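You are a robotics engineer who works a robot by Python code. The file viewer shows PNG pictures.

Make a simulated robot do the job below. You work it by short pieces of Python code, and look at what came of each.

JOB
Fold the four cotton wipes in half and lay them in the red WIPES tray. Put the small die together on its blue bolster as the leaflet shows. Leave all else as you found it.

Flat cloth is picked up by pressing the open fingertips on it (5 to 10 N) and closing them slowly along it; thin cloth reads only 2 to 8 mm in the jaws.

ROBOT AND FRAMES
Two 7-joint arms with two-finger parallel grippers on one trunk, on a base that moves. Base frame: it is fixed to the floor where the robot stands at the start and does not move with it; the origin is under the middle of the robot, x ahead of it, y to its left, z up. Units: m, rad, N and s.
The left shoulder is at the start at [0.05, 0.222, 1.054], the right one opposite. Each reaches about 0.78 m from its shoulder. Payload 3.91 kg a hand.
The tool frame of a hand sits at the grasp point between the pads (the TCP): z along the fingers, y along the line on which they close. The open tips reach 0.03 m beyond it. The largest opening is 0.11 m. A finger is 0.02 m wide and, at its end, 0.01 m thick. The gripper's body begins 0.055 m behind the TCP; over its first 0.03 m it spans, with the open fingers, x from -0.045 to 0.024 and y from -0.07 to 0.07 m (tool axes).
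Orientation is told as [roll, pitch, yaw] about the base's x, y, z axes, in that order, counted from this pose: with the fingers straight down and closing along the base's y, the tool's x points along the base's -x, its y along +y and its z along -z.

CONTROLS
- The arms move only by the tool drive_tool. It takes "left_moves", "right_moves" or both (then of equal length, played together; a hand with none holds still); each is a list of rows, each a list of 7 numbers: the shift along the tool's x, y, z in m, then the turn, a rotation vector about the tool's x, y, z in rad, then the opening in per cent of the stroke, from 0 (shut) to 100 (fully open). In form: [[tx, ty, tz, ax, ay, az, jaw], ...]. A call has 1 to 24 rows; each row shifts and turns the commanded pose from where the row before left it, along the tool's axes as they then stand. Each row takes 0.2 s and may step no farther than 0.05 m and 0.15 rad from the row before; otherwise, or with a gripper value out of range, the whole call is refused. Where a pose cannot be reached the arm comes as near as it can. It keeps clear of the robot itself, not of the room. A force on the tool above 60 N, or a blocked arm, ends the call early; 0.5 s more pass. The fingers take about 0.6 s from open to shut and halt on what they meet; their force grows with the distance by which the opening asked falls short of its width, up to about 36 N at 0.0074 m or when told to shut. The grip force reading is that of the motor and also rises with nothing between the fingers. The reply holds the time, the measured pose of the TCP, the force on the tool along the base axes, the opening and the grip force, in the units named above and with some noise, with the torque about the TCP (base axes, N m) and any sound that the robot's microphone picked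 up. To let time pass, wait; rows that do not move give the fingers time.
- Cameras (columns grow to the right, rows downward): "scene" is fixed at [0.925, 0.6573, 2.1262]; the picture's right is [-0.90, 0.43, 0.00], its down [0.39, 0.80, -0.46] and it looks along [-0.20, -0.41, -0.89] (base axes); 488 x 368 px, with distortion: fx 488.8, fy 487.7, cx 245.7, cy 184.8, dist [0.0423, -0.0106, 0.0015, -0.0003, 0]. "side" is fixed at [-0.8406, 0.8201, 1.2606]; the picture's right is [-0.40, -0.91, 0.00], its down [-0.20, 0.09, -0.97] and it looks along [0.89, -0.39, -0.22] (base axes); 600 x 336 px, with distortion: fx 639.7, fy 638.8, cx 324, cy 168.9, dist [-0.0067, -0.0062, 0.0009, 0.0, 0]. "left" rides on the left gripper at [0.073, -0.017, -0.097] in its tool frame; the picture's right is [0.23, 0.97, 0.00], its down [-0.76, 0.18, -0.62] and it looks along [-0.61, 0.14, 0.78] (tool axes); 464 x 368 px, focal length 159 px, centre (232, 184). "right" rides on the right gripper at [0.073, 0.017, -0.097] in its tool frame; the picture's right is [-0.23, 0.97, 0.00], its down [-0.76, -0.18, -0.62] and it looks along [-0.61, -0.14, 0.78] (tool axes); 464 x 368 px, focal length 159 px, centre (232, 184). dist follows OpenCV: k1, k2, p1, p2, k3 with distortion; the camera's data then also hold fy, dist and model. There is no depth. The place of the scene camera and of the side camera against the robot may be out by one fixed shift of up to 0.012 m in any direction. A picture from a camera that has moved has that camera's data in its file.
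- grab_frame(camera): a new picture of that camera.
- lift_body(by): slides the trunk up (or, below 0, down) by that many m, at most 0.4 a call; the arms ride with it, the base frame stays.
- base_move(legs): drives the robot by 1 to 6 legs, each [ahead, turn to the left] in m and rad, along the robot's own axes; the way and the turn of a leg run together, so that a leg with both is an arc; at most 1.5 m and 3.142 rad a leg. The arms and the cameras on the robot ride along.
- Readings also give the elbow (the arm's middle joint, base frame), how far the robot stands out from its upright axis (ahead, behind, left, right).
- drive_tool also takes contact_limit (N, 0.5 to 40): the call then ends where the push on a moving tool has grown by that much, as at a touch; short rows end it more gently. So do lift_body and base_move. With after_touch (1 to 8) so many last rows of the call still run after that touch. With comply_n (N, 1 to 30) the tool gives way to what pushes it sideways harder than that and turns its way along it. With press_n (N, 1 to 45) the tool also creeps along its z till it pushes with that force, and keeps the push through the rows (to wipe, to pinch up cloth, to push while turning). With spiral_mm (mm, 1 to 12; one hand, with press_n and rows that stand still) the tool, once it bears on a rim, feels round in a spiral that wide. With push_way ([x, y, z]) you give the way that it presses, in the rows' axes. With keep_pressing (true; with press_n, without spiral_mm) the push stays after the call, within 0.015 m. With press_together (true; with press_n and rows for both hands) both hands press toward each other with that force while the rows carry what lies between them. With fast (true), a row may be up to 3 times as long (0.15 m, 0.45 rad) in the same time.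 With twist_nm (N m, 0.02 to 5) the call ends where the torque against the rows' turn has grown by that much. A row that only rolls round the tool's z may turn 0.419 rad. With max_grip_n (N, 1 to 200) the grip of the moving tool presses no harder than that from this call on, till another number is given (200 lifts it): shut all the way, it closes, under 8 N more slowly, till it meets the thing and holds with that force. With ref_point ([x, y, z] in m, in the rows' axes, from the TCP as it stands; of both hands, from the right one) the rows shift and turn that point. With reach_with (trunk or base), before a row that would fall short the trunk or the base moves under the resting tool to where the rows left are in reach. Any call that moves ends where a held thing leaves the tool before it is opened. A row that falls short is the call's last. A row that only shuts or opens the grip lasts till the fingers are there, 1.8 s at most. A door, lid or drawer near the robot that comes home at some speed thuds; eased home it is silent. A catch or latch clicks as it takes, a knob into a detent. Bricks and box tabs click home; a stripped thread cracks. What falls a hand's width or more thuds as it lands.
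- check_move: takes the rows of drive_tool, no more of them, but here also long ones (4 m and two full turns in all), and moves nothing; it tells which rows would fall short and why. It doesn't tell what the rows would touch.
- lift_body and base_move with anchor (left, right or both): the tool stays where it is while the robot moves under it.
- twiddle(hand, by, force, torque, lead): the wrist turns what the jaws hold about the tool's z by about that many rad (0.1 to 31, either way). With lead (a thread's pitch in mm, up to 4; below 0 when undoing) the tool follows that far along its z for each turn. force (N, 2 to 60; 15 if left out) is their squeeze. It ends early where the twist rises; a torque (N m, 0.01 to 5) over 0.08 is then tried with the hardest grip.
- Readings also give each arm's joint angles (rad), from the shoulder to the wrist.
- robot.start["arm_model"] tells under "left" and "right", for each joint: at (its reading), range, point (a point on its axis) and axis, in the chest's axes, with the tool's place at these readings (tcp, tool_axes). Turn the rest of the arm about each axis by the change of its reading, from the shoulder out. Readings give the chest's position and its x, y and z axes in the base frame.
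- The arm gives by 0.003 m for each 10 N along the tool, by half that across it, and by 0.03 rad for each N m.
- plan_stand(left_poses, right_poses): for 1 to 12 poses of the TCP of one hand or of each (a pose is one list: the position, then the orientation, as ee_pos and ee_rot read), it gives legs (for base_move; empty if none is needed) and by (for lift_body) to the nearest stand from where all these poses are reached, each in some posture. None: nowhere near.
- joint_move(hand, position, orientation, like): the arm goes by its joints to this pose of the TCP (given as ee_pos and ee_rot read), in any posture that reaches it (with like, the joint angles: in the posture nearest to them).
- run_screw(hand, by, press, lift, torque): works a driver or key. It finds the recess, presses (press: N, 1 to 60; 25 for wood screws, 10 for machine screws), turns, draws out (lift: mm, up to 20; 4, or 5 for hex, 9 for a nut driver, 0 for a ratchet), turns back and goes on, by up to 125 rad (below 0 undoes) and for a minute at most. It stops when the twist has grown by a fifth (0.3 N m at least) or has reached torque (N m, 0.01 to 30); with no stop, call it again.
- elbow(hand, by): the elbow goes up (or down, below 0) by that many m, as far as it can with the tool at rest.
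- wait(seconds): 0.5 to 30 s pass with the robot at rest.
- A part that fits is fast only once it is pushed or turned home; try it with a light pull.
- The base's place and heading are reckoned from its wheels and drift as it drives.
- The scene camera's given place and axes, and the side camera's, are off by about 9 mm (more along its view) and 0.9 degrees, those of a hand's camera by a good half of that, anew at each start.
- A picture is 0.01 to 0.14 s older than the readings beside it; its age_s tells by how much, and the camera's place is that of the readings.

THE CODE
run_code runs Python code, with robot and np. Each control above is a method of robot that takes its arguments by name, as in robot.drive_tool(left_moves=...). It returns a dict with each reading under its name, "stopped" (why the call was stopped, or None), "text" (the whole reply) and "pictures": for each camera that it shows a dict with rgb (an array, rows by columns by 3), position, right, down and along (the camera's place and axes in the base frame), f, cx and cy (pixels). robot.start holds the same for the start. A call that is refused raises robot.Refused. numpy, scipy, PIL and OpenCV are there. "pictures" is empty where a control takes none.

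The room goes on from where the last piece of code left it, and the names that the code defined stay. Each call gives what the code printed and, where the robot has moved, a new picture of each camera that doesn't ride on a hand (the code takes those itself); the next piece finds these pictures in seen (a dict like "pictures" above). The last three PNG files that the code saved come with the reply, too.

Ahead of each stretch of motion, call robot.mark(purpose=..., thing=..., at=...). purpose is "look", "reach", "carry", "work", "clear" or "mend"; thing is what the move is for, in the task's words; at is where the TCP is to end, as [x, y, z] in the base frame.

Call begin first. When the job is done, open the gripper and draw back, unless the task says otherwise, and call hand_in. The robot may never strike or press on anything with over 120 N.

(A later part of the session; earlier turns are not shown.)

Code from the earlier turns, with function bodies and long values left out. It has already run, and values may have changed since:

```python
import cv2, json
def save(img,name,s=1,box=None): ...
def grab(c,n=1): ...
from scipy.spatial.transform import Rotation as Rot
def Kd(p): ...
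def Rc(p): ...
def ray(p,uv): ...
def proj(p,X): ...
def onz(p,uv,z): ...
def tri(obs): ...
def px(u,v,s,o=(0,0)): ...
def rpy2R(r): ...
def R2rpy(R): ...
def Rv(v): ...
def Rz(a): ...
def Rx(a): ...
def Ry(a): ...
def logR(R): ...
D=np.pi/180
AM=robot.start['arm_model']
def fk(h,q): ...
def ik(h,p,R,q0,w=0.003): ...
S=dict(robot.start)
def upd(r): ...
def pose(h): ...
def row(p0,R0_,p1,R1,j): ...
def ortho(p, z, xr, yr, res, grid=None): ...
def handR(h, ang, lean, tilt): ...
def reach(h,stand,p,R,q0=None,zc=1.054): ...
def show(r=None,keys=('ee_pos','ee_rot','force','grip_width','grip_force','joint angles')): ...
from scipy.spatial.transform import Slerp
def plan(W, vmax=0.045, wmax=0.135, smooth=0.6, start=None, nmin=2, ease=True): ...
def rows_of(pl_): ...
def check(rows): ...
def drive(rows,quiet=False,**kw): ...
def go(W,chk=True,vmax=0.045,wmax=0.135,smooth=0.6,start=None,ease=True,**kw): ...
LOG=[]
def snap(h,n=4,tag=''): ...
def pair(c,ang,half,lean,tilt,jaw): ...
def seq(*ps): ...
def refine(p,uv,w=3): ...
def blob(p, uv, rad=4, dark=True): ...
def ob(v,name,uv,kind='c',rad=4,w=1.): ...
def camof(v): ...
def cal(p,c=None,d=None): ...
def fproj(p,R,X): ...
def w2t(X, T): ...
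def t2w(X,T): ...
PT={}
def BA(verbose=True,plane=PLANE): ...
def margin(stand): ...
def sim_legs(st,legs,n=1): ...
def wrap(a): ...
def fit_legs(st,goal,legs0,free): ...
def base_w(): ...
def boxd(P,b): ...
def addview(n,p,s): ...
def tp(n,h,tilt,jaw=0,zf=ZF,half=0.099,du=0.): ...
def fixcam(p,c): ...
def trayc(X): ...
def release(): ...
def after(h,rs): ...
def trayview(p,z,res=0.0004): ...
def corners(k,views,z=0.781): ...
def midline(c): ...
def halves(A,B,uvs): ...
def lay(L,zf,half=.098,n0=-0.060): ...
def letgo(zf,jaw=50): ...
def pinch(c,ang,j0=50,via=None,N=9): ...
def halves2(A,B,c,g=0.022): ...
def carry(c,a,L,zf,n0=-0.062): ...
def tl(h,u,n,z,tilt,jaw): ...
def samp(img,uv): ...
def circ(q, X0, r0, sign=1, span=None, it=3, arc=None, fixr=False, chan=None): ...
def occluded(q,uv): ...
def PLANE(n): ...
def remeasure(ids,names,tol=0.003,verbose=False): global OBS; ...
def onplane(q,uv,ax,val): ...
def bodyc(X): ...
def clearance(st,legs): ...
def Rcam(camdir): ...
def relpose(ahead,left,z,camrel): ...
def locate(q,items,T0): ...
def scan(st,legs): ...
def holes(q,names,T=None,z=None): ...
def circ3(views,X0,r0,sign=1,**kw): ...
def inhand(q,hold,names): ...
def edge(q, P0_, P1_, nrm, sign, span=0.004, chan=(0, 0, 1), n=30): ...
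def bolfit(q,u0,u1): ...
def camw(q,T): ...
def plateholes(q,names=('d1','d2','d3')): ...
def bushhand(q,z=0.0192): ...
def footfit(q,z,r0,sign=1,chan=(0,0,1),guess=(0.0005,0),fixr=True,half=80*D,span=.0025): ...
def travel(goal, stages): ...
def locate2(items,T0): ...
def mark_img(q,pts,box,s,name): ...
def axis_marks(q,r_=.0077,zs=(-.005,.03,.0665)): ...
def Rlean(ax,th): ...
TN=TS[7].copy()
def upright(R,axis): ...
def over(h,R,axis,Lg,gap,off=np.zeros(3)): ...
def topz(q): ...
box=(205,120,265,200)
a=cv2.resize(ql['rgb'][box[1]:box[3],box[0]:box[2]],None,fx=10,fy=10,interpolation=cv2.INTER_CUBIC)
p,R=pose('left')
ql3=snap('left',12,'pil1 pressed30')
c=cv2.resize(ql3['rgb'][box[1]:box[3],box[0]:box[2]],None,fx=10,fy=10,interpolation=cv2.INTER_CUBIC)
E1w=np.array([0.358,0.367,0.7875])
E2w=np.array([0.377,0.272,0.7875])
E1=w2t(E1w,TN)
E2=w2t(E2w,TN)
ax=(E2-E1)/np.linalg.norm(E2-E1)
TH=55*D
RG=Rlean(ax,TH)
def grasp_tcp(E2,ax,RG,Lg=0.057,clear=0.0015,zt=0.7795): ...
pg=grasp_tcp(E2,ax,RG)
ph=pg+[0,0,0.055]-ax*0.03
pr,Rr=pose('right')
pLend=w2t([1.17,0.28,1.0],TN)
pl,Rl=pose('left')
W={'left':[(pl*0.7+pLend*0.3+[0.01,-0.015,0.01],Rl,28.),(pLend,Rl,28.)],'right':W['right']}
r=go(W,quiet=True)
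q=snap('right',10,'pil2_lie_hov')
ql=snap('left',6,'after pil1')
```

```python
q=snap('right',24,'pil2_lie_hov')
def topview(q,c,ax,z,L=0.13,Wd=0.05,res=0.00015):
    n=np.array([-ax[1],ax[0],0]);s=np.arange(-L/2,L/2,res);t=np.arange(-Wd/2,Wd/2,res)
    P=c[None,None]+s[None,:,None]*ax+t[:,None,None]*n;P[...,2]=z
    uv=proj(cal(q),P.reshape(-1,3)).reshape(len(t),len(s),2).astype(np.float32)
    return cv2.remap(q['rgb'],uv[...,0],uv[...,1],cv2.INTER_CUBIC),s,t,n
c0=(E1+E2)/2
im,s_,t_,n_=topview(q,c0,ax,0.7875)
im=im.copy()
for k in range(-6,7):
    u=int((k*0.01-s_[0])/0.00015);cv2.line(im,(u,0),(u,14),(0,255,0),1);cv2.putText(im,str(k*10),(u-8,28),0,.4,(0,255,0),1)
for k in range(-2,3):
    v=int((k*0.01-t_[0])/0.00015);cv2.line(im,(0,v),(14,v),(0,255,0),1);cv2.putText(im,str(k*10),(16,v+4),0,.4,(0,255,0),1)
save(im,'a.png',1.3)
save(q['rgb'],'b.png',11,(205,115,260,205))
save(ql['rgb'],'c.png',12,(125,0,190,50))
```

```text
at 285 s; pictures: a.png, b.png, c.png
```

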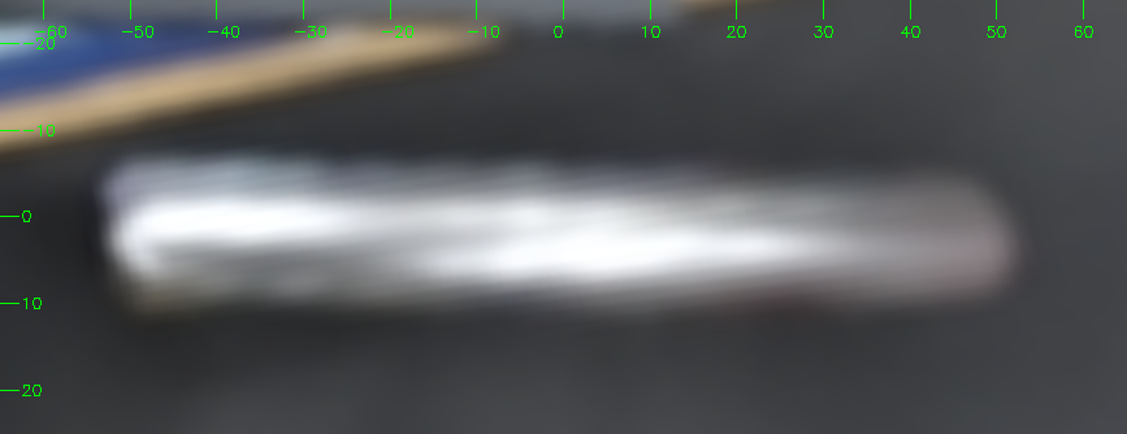

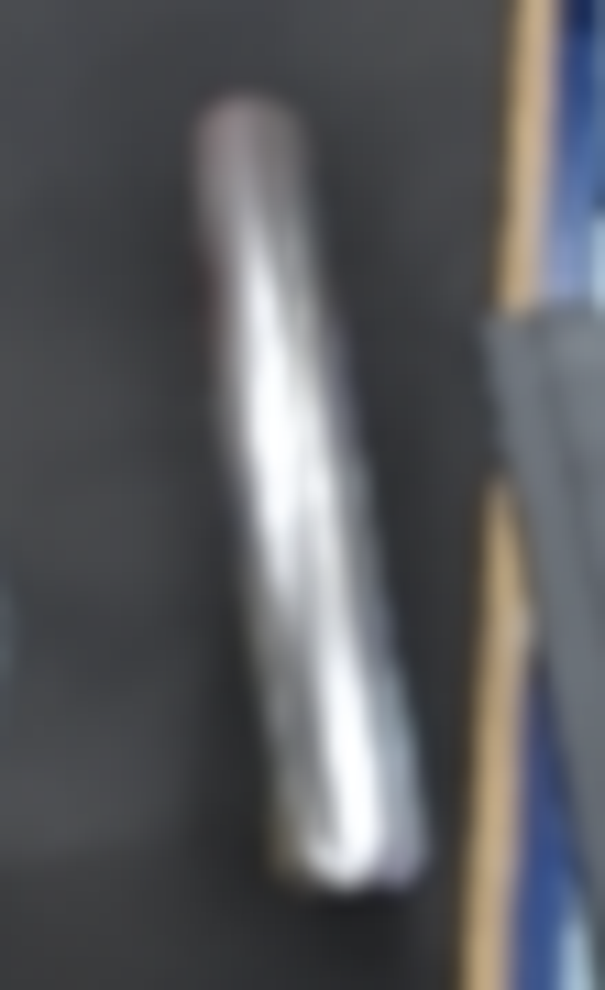

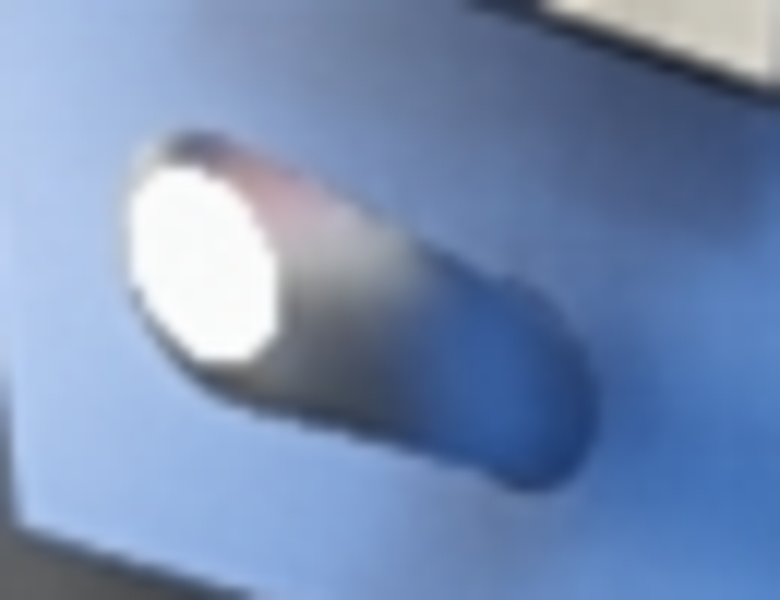

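```python
ims=[]
for i in [78,81,83,92]:
    ims.append(LOG[i]['rgb'])
save(np.vstack([np.hstack(ims[:2]),np.hstack(ims[2:])]),'a.png',1.5)
ims=[LOG[i]['rgb'] for i in [61,63,86,90]]
save(np.vstack([np.hstack(ims[:2]),np.hstack(ims[2:])]),'b.png',1.5)
sd=grab('side',30);save(sd['rgb'],'c.png',14,(285,228,345,262))
```

```text
at 285 s; pictures: a.png, b.png, c.png
```

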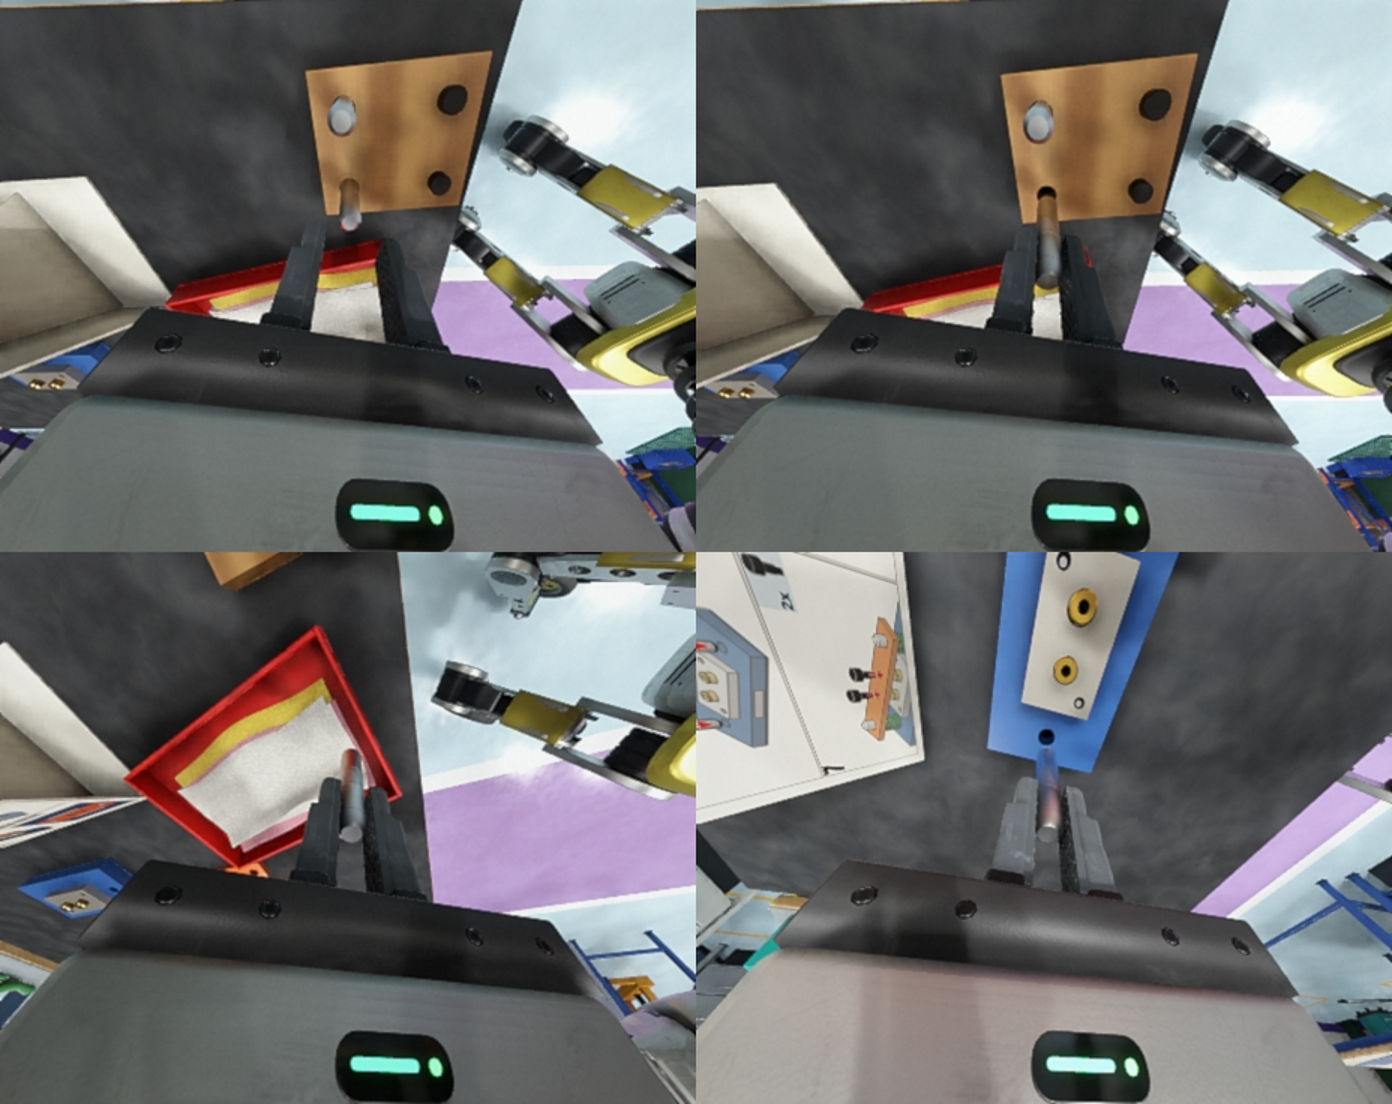

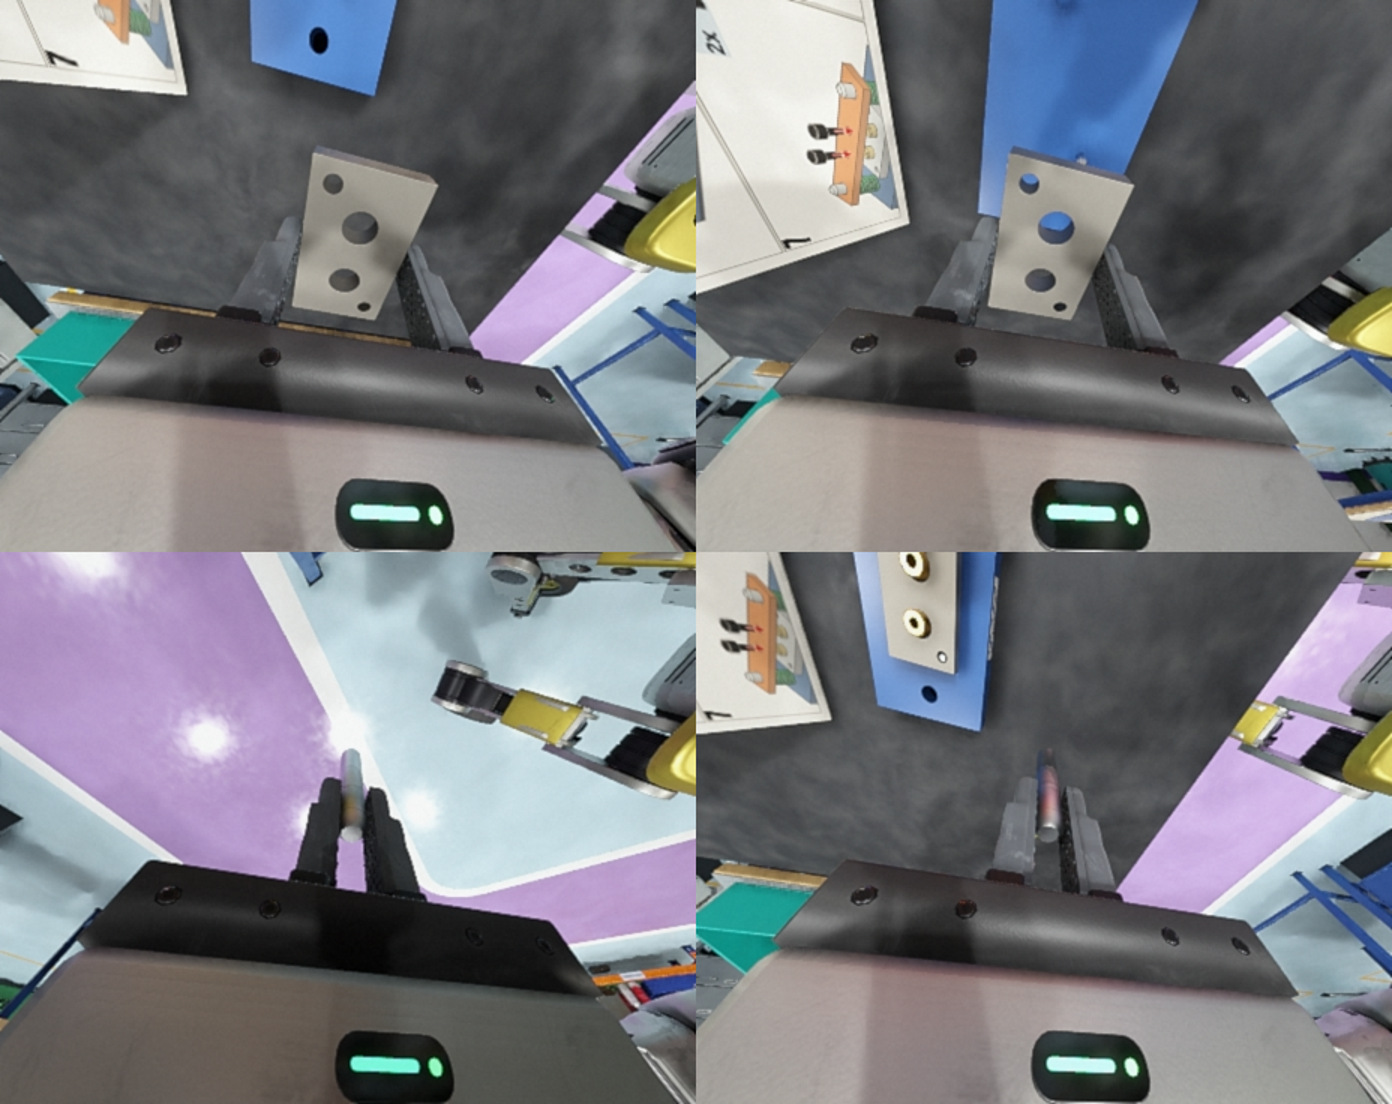

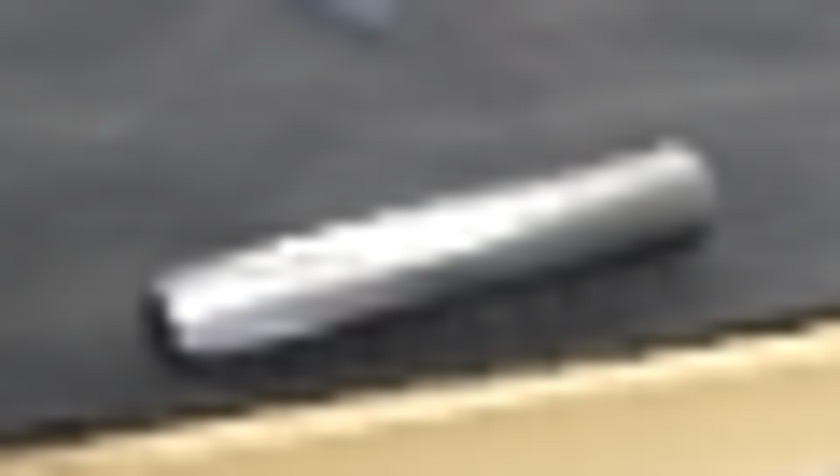

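```python
box=(215,120,255,200)
ims=[cv2.resize(LOG[i]['rgb'][box[1]:box[3],box[0]:box[2]],None,fx=10,fy=10,interpolation=cv2.INTER_CUBIC) for i in [81,83,86,92]]
save(np.hstack(ims),'a.png')
# leaflet step 4 from whichever logged picture shows it largest
sc=grab('scene',30);save(sc['rgb'],'b.png',12,(55,185,125,235))
save(LOG[92]['rgb'],'c.png',8,(0,30,160,150))
```

```text
at 285 s; pictures: a.png, b.png, c.png
```

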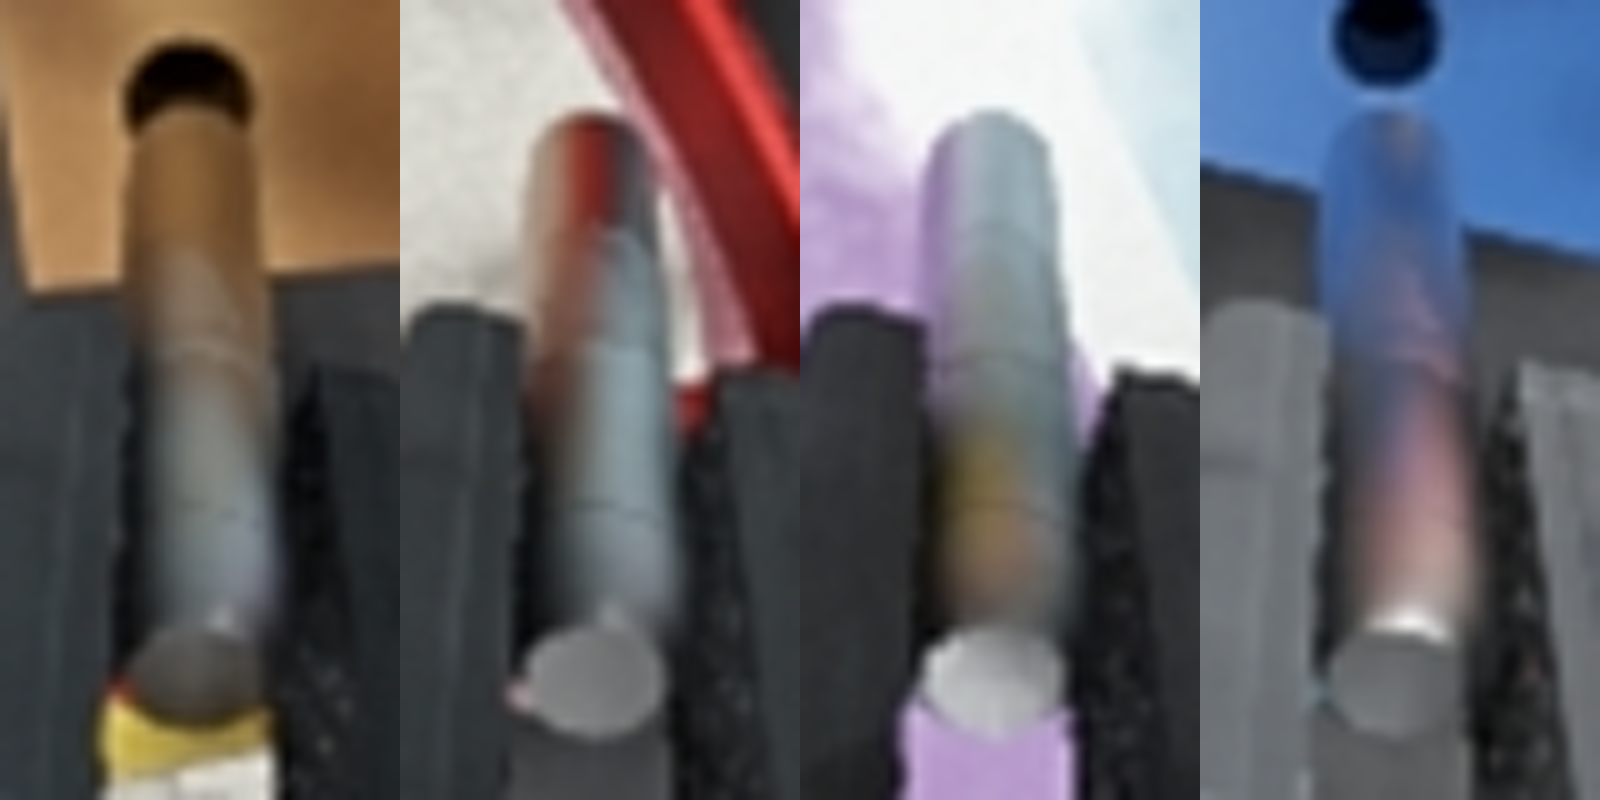

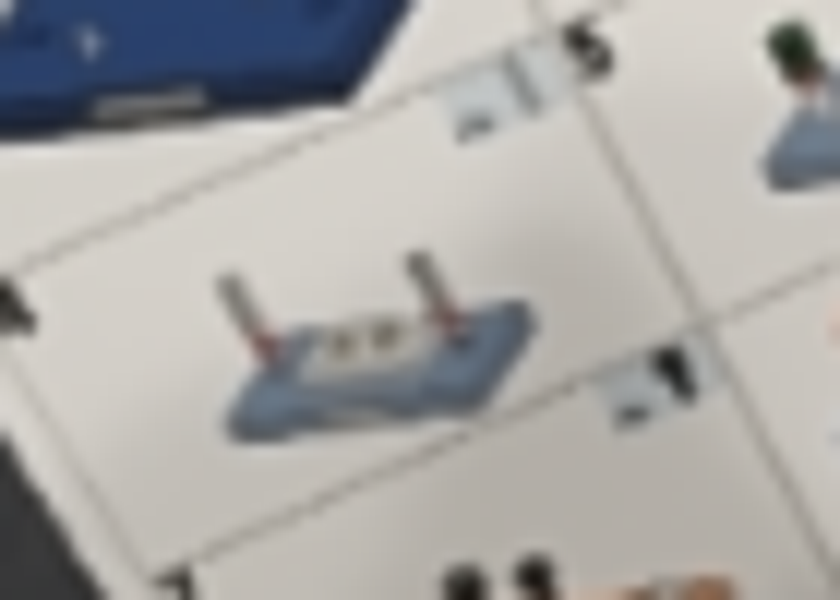

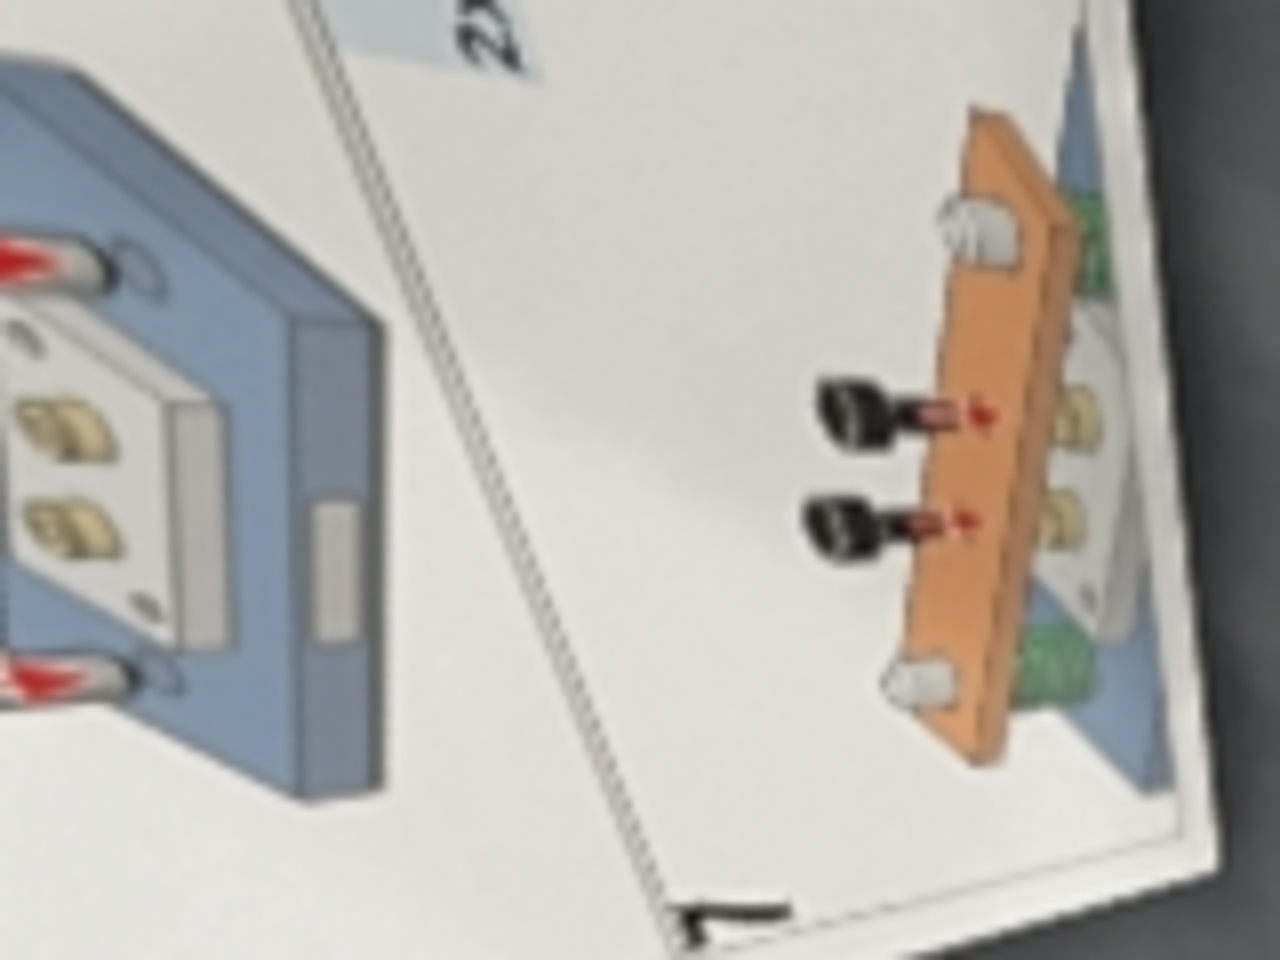

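```python
E2n=c0+ax*0.047+n_*0.0022
axn=Rz(0.004)@ax;RG=Rlean(axn,TH)
pg=grasp_tcp(E2n,axn,RG,Lg=0.056,clear=0.0012)
robot.mark(purpose='mend',thing='fallen pillar: grip it again',at=pg.tolist())
r=go({'right':[(pg+[0,0,0.018]-axn*0.004,RG,34.),(pg,RG,33.)]},vmax=0.018,quiet=True)
print(pose('right')[0],pg,S['right_force'])
q=snap('right',10,'pil2_open');save(q['rgb'],'a.png',5,(160,80,320,220))
```

```text
[0.5448 0.1019 0.806 ] [0.5447 0.1015 0.8061] [0.0, -0.7, -0.1]
at 286 s; pictures: scene, side, a.png
```

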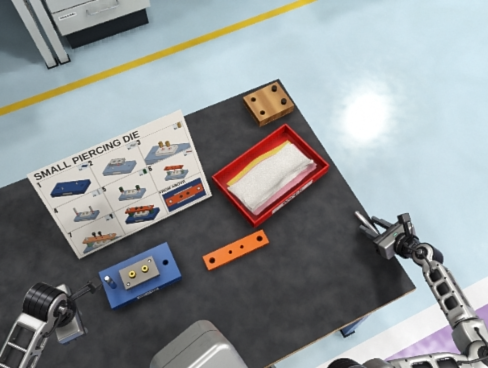

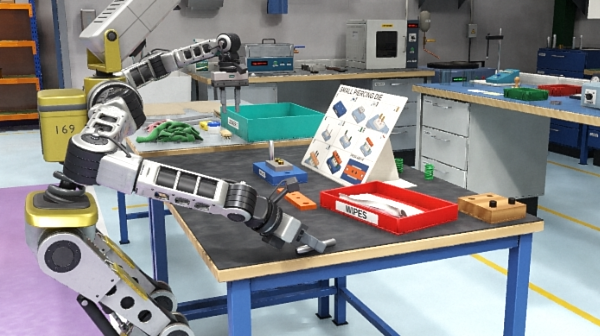

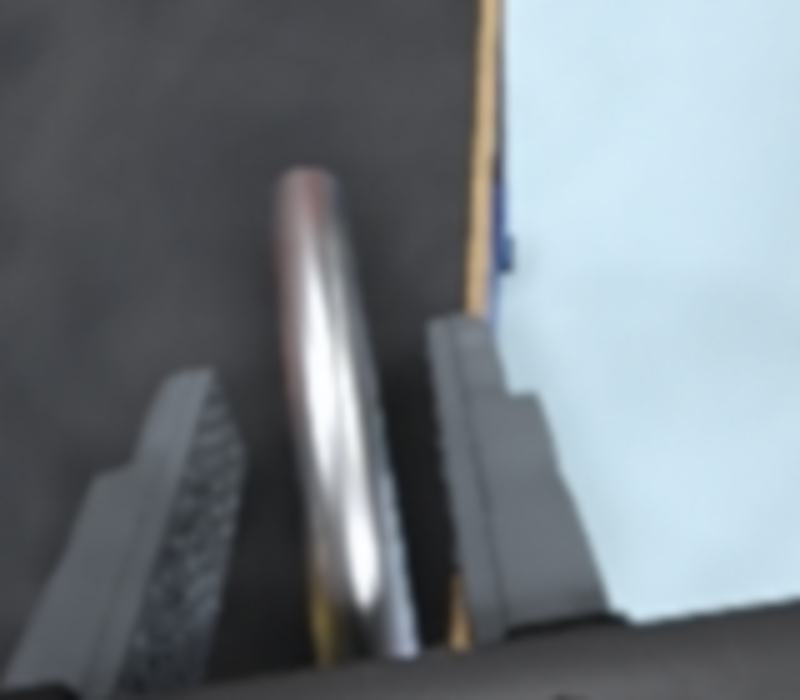

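```python
r=drive({'right':[[0,0,0,0,0,0,0.]]*2},max_grip_n=200,quiet=True)
print(pose('right')[0],S['right_force'],S['right_grip_width'],S['right_grip_force'])
q=snap('right',12,'pil2_regrip');save(q['rgb'],'a.png',5,(160,80,320,220))
sd=grab('side',20);save(sd['rgb'],'b.png',10,(255,205,345,265))
```

```text
[0.5449 0.1018 0.8061] [0.3, -0.6, 0.0] 0.015 36.1
at 287 s; pictures: scene, side, a.png, b.png
```

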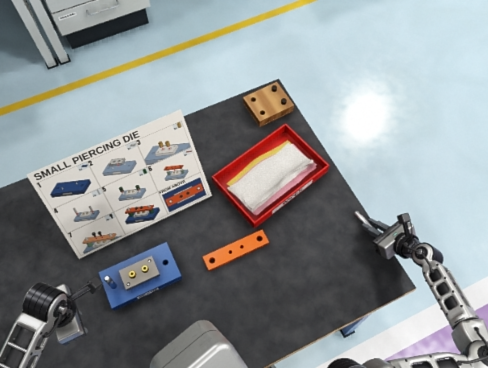

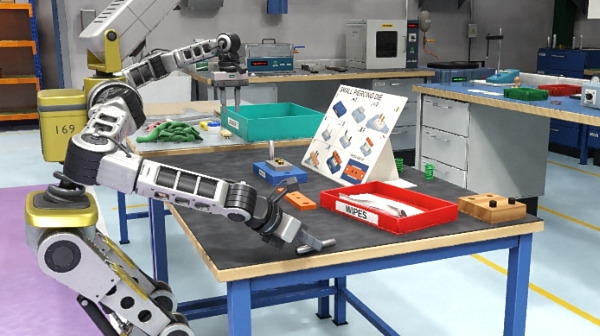

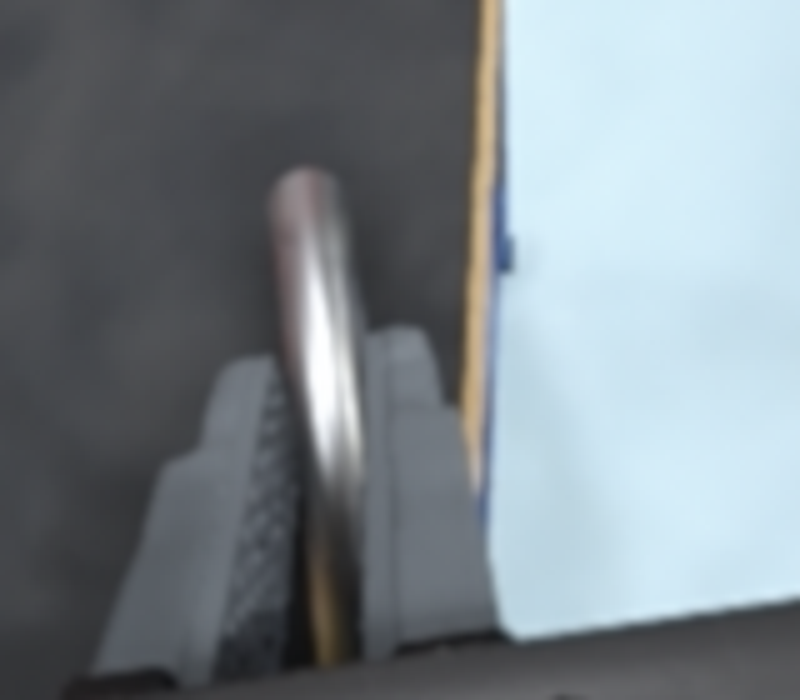

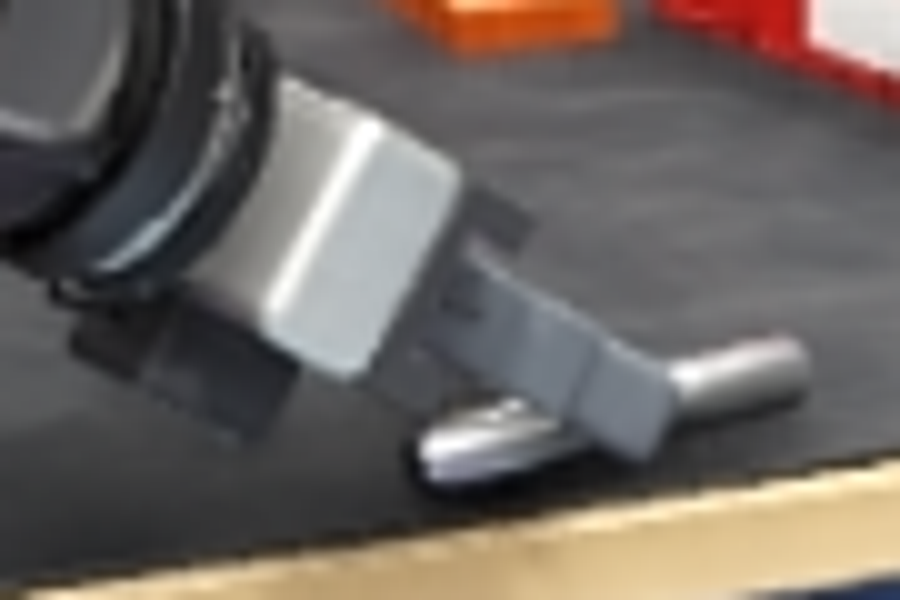

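```python
p,R=pose('right')
axis2=R.T@axn;foot2=R.T@(np.r_[E2n[:2],0.7875]-p);foot2[1]=0;print(axis2,foot2)
hA=w2t(PT['hA'],TN);hB=np.array([1.2667,-0.0954,0.8094]);hA=hB+w2t(PT['hA'],TN)-w2t(PT['hB'],TN);print(hA)
def Rup(yaw):
    Rf=Rlean(np.array([np.cos(yaw),np.sin(yaw),0]),TH-np.pi/2);return upright(Rf,axis2)
b=S['robot x, y, heading']
for yaw in [-140,-160,-182,-200]:
    Rf=Rup(yaw*D);pf=hA+[0,0,0.03]-Rf@foot2
    Rm=Slerp([0,1],Rot.from_matrix([R,Rf]))
    W={'right':[(p+[0.012,0,0.05],R,0.),(p*0.55+pf*0.45+[0,0.02,0.09],Rm(0.5).as_matrix(),0.),(pf+[-0.04,0,0.03],Rf,0.),(pf,Rf,0.)]}
    print(yaw,pf,check(rows_of(plan(W))))
    print(reach('right',b,pf,Rf,np.array([1.831, 0.817, -1.445, 1.815, -1.319, 1.829, -0.524])))
print([ (j,np.round(r_,2)) for j,r_ in enumerate(AM['right']['range'])] if 'range' in AM['right'] else AM['right'].keys())
```

```text
[ 0.5711 -0.0039  0.8209] [0.0263 0.     0.0704]
[ 1.1164 -0.0895  0.8092]
-140 [ 1.1023 -0.1017  0.912 ] right hand would fall short: row 16, 17 (row 16: the arm is stretched; short by 0.013 m and 0.017 rad; no clear posture reaches the last pose from here; it does with the base 0.1 m ahead and 0.0 to the left; it does with the tool turned by [-0.332, -0.279, -0.297] rad about the base axes; with reach_with the robot looks for a place from which the rows are in reach)
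(array([ 1.5835, -0.1711, -1.3856,  0.1475, -1.1805,  1.8061,  1.2491]), np.float64(0.006863768181414735), np.float64(0.03149596830351106))
-160 [ 1.099  -0.0961  0.912 ] every row is in reach
(array([ 1.5997,  0.1594, -1.5793,  0.77  , -0.9534,  1.4572,  1.7735]), np.float64(5.557138830505483e-05), np.float64(0.0005469946138110252))
-182 [ 1.0978 -0.0892  0.912 ] every row is in reach
(array([ 2.1407,  0.2844, -2.4115,  1.7583, -1.5731,  0.1545, -2.972 ]), np.float64(0.03729717314120507), np.float64(0.4434368213693014))
-200 [ 1.0988 -0.0834  0.912 ] every row is in reach
(array([ 1.8156,  0.4535, -1.8776,  1.6587, -1.5732,  0.7253, -2.972 ]), np.float64(0.02006711116434826), np.float64(0.22499110034416436))
[(0, array([-1.15,  2.97])), (1, array([-0.4 ,  2.57])), (2, array([-2.57,  2.57])), (3, array([0.03, 2.51])), (4, array([-2.86,  2.86])), (5, array([-2.01,  2.01])), (6, array([-3.,  3.]))]
at 287 s; pictures: scene, side
```

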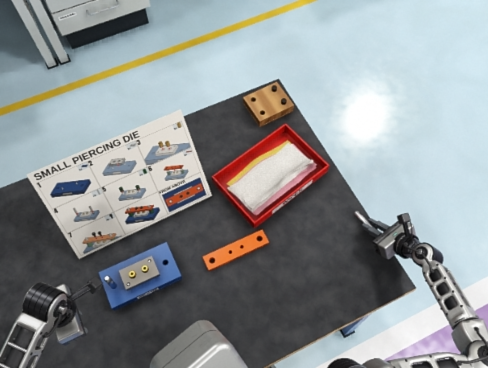

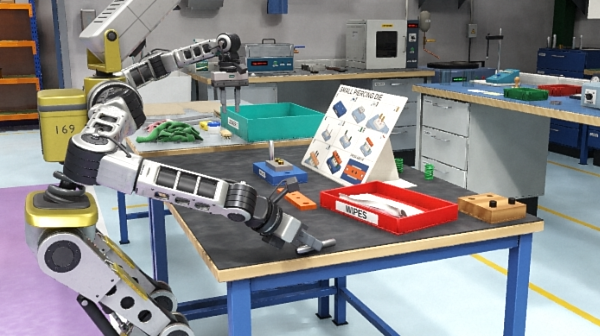

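```python
Rf=Rup(-182*D);pf=hA+[0,0,0.03]-Rf@foot2
Rm=Slerp([0,1],Rot.from_matrix([R,Rf]))
W={'right':[(p+[0.012,0,0.05],R,0.),(p*0.55+pf*0.45+[0,0.01,0.09],Rm(0.5).as_matrix(),0.),(pf+[-0.05,0.005,0.03],Rm(0.96).as_matrix(),0.),(pf,Rf,0.)]}
P=plan(W,vmax=0.04,wmax=0.12)['right']
pts=np.array([foot2,foot2-axis2*0.095,[0.095,0.017,-0.097],[0.073,0.017,-0.075],[-0.045,0.07,-0.055],[-0.045,-0.07,-0.055],[0.024,0.07,-0.055],[0.024,-0.07,-0.055],[-0.06,0,-0.12]])
for pp,RR,j in P: print(t2w(pp,TN).round(3),(pp+pts@RR.T)[:,2].round(3))
W2={'right':W['right']+[(pf-[0,0,0.06],Rf,0.)]}
print(check(rows_of(plan(W2))))
print(reach('right',b,pf-[0,0,0.05],Rf,np.array([ 1.5997,  0.1594, -1.5793,  0.77  , -0.9534,  1.4572,  1.7735])))
```

```text
[0.365 0.345 0.806] [0.788 0.788 0.94  0.909 0.801 0.8   0.857 0.857 0.825]
[0.371 0.345 0.828] [0.809 0.809 0.961 0.931 0.822 0.822 0.879 0.879 0.847]
[0.386 0.343 0.855] [0.835 0.837 0.988 0.958 0.849 0.852 0.905 0.908 0.876]
[0.409 0.336 0.868] [0.844 0.851 1.001 0.97  0.862 0.874 0.915 0.927 0.897]
[0.434 0.329 0.877] [0.848 0.862 1.009 0.978 0.872 0.892 0.921 0.942 0.915]
[0.459 0.322 0.886] [0.853 0.873 1.016 0.985 0.882 0.911 0.928 0.956 0.933]
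[0.485 0.315 0.896] [0.858 0.885 1.022 0.992 0.893 0.929 0.934 0.97  0.952]
[0.51  0.308 0.905] [0.862 0.896 1.027 0.998 0.905 0.946 0.941 0.982 0.97 ]
[0.535 0.301 0.914] [0.867 0.908 1.032 1.004 0.917 0.963 0.948 0.994 0.988]
[0.561 0.293 0.924] [0.872 0.92  1.035 1.008 0.93  0.98  0.955 1.004 1.006]
[0.586 0.286 0.933] [0.877 0.932 1.038 1.013 0.944 0.995 0.962 1.014 1.023]
[0.612 0.278 0.94 ] [0.881 0.942 1.039 1.015 0.956 1.009 0.969 1.021 1.039]
[0.64  0.268 0.943] [0.881 0.948 1.035 1.013 0.964 1.016 0.97  1.022 1.049]
[0.669 0.257 0.943] [0.878 0.95  1.028 1.007 0.97  1.02  0.969 1.02  1.055]
[0.699 0.245 0.943] [0.875 0.953 1.02  1.001 0.975 1.023 0.969 1.016 1.061]
[0.729 0.233 0.943] [0.872 0.955 1.011 0.995 0.981 1.024 0.969 1.012 1.066]
[0.758 0.222 0.943] [0.871 0.957 1.003 0.989 0.987 1.024 0.969 1.006 1.07 ]
[0.788 0.21  0.943] [0.869 0.959 0.995 0.982 0.993 1.024 0.969 1.    1.073]
[0.817 0.198 0.942] [0.869 0.961 0.987 0.976 0.998 1.022 0.97  0.993 1.075]
[0.847 0.187 0.942] [0.868 0.962 0.979 0.97  1.004 1.019 0.971 0.986 1.075]
[0.878 0.178 0.936] [0.863 0.957 0.966 0.96  1.003 1.01  0.966 0.973 1.069]
[0.91  0.174 0.92 ] [0.847 0.942 0.947 0.941 0.99  0.991 0.951 0.953 1.053]
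[0.924 0.173 0.912] [0.839 0.934 0.937 0.932 0.983 0.983 0.944 0.943 1.045]
every row is in reach
(array([ 1.5555,  0.3501, -1.6733,  1.1687, -1.0731,  1.0476,  2.2438]), np.float64(5.4771904995794966e-05), np.float64(0.00040334472945731517))
at 287 s; pictures: scene, side
```

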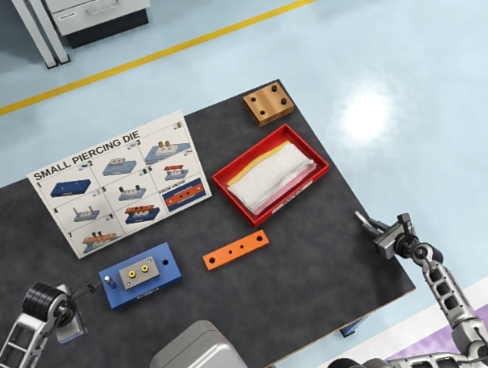

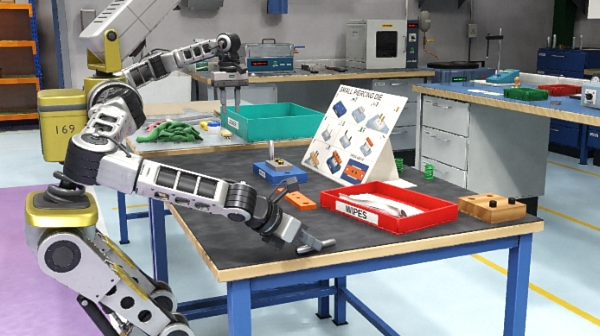

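```python
robot.mark(purpose='carry',thing='second pillar to its hole in the bolster',at=(pf-[0,0,0.052]).tolist())
r=go(W,vmax=0.04,wmax=0.12,quiet=True)
print(pose('right')[0],pf,S['right_force'],S['right_grip_width'],S['right_joint angles'])
q=snap('right',20,'pil2_in1');ql=snap('left',10,'pil2_in1')
p,R=pose('right')
mark_img(q,[(hA,0.008,(0,255,0)),(p+R@foot2,0.007,(255,255,0)),(p+R@(foot2-axis2*0.03),0.008,(255,255,0))],(150,40,310,210),6,'a.png')
save(ql['rgb'],'b.png',2)
```

```text
[ 1.0993 -0.0883  0.9117] [ 1.0978 -0.0892  0.912 ] [-1.8, -2.0, -3.5] 0.015 [1.511, 0.356, -1.403, 1.194, -1.255, 1.246, 2.353]
at 292 s; pictures: scene, side, a.png, b.png
```

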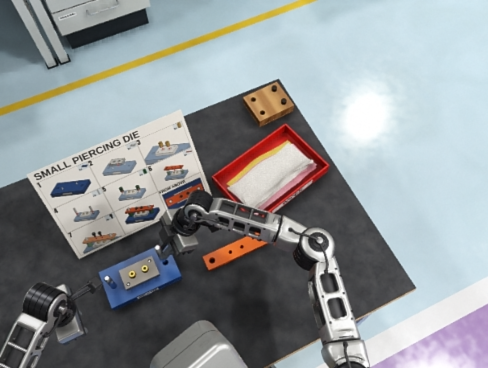

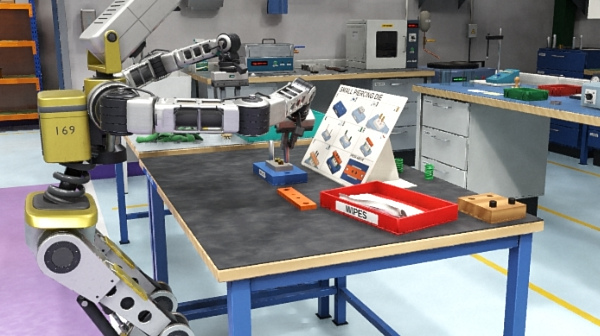

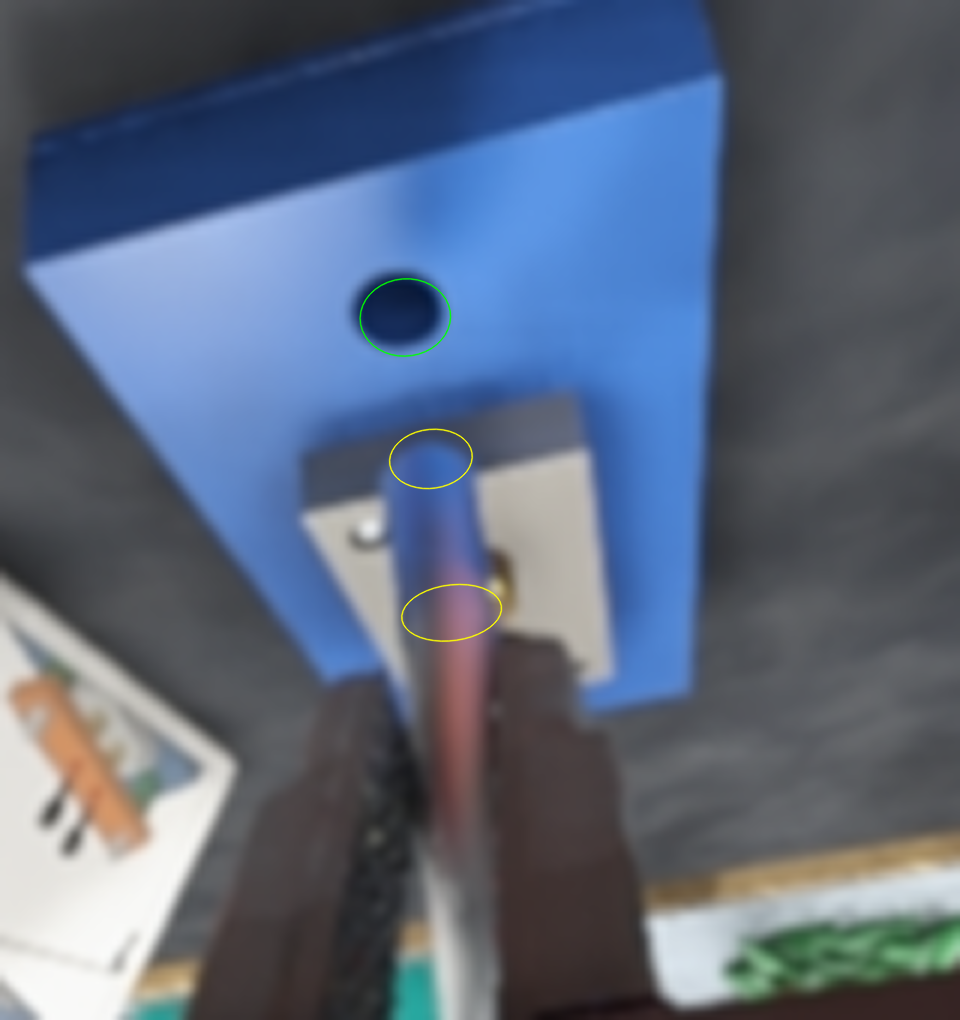

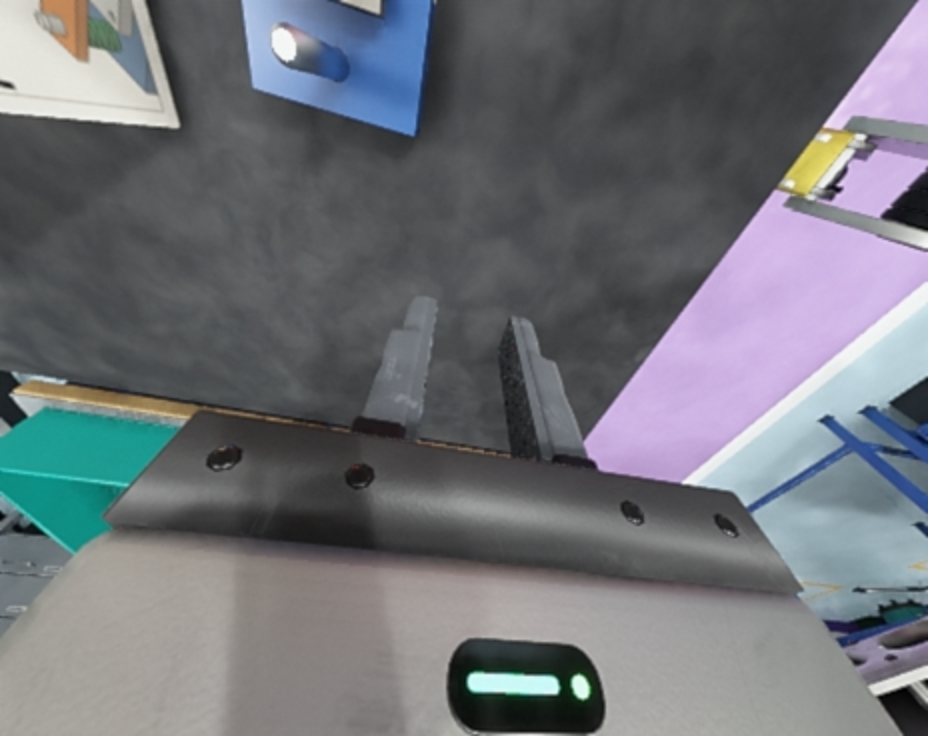

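```python
c,rr,res=circ(cal(q),hA,0.008);print(c,(c-hA)*1000,rr,res)
hA1=hA+(c-hA)*[0.7,0.5,0]
pt=hA1+[0,0,0.003]-Rf@foot2
r=go({'right':[(pt,Rf,0.)]},vmax=0.012,quiet=True)
p,R=pose('right');print(p,pt,R@axis2,S['right_force'])
q=snap('right',20,'pil2_in2')
mark_img(q,[(hA1,0.008,(0,255,0)),(p+R@foot2,0.007,(255,255,0)),(p+R@(foot2-axis2*0.03),0.008,(255,255,0))],(190,80,260,160),12,'a.png')
sd=grab('side',20);save(sd['rgb'],'b.png',10,(245,125,325,195))
```

```text
[ 1.1146 -0.0903  0.8092] [-1.8048 -0.8072  0.    ] 0.007647352504685772 7.257584376518062e-05
[ 1.0964 -0.0897  0.8847] [ 1.0965 -0.0896  0.885 ] [ 0.0015  0.0076 -1.    ] [-1.6, -2.0, -3.4]
at 293 s; pictures: scene, side, a.png, b.png
```

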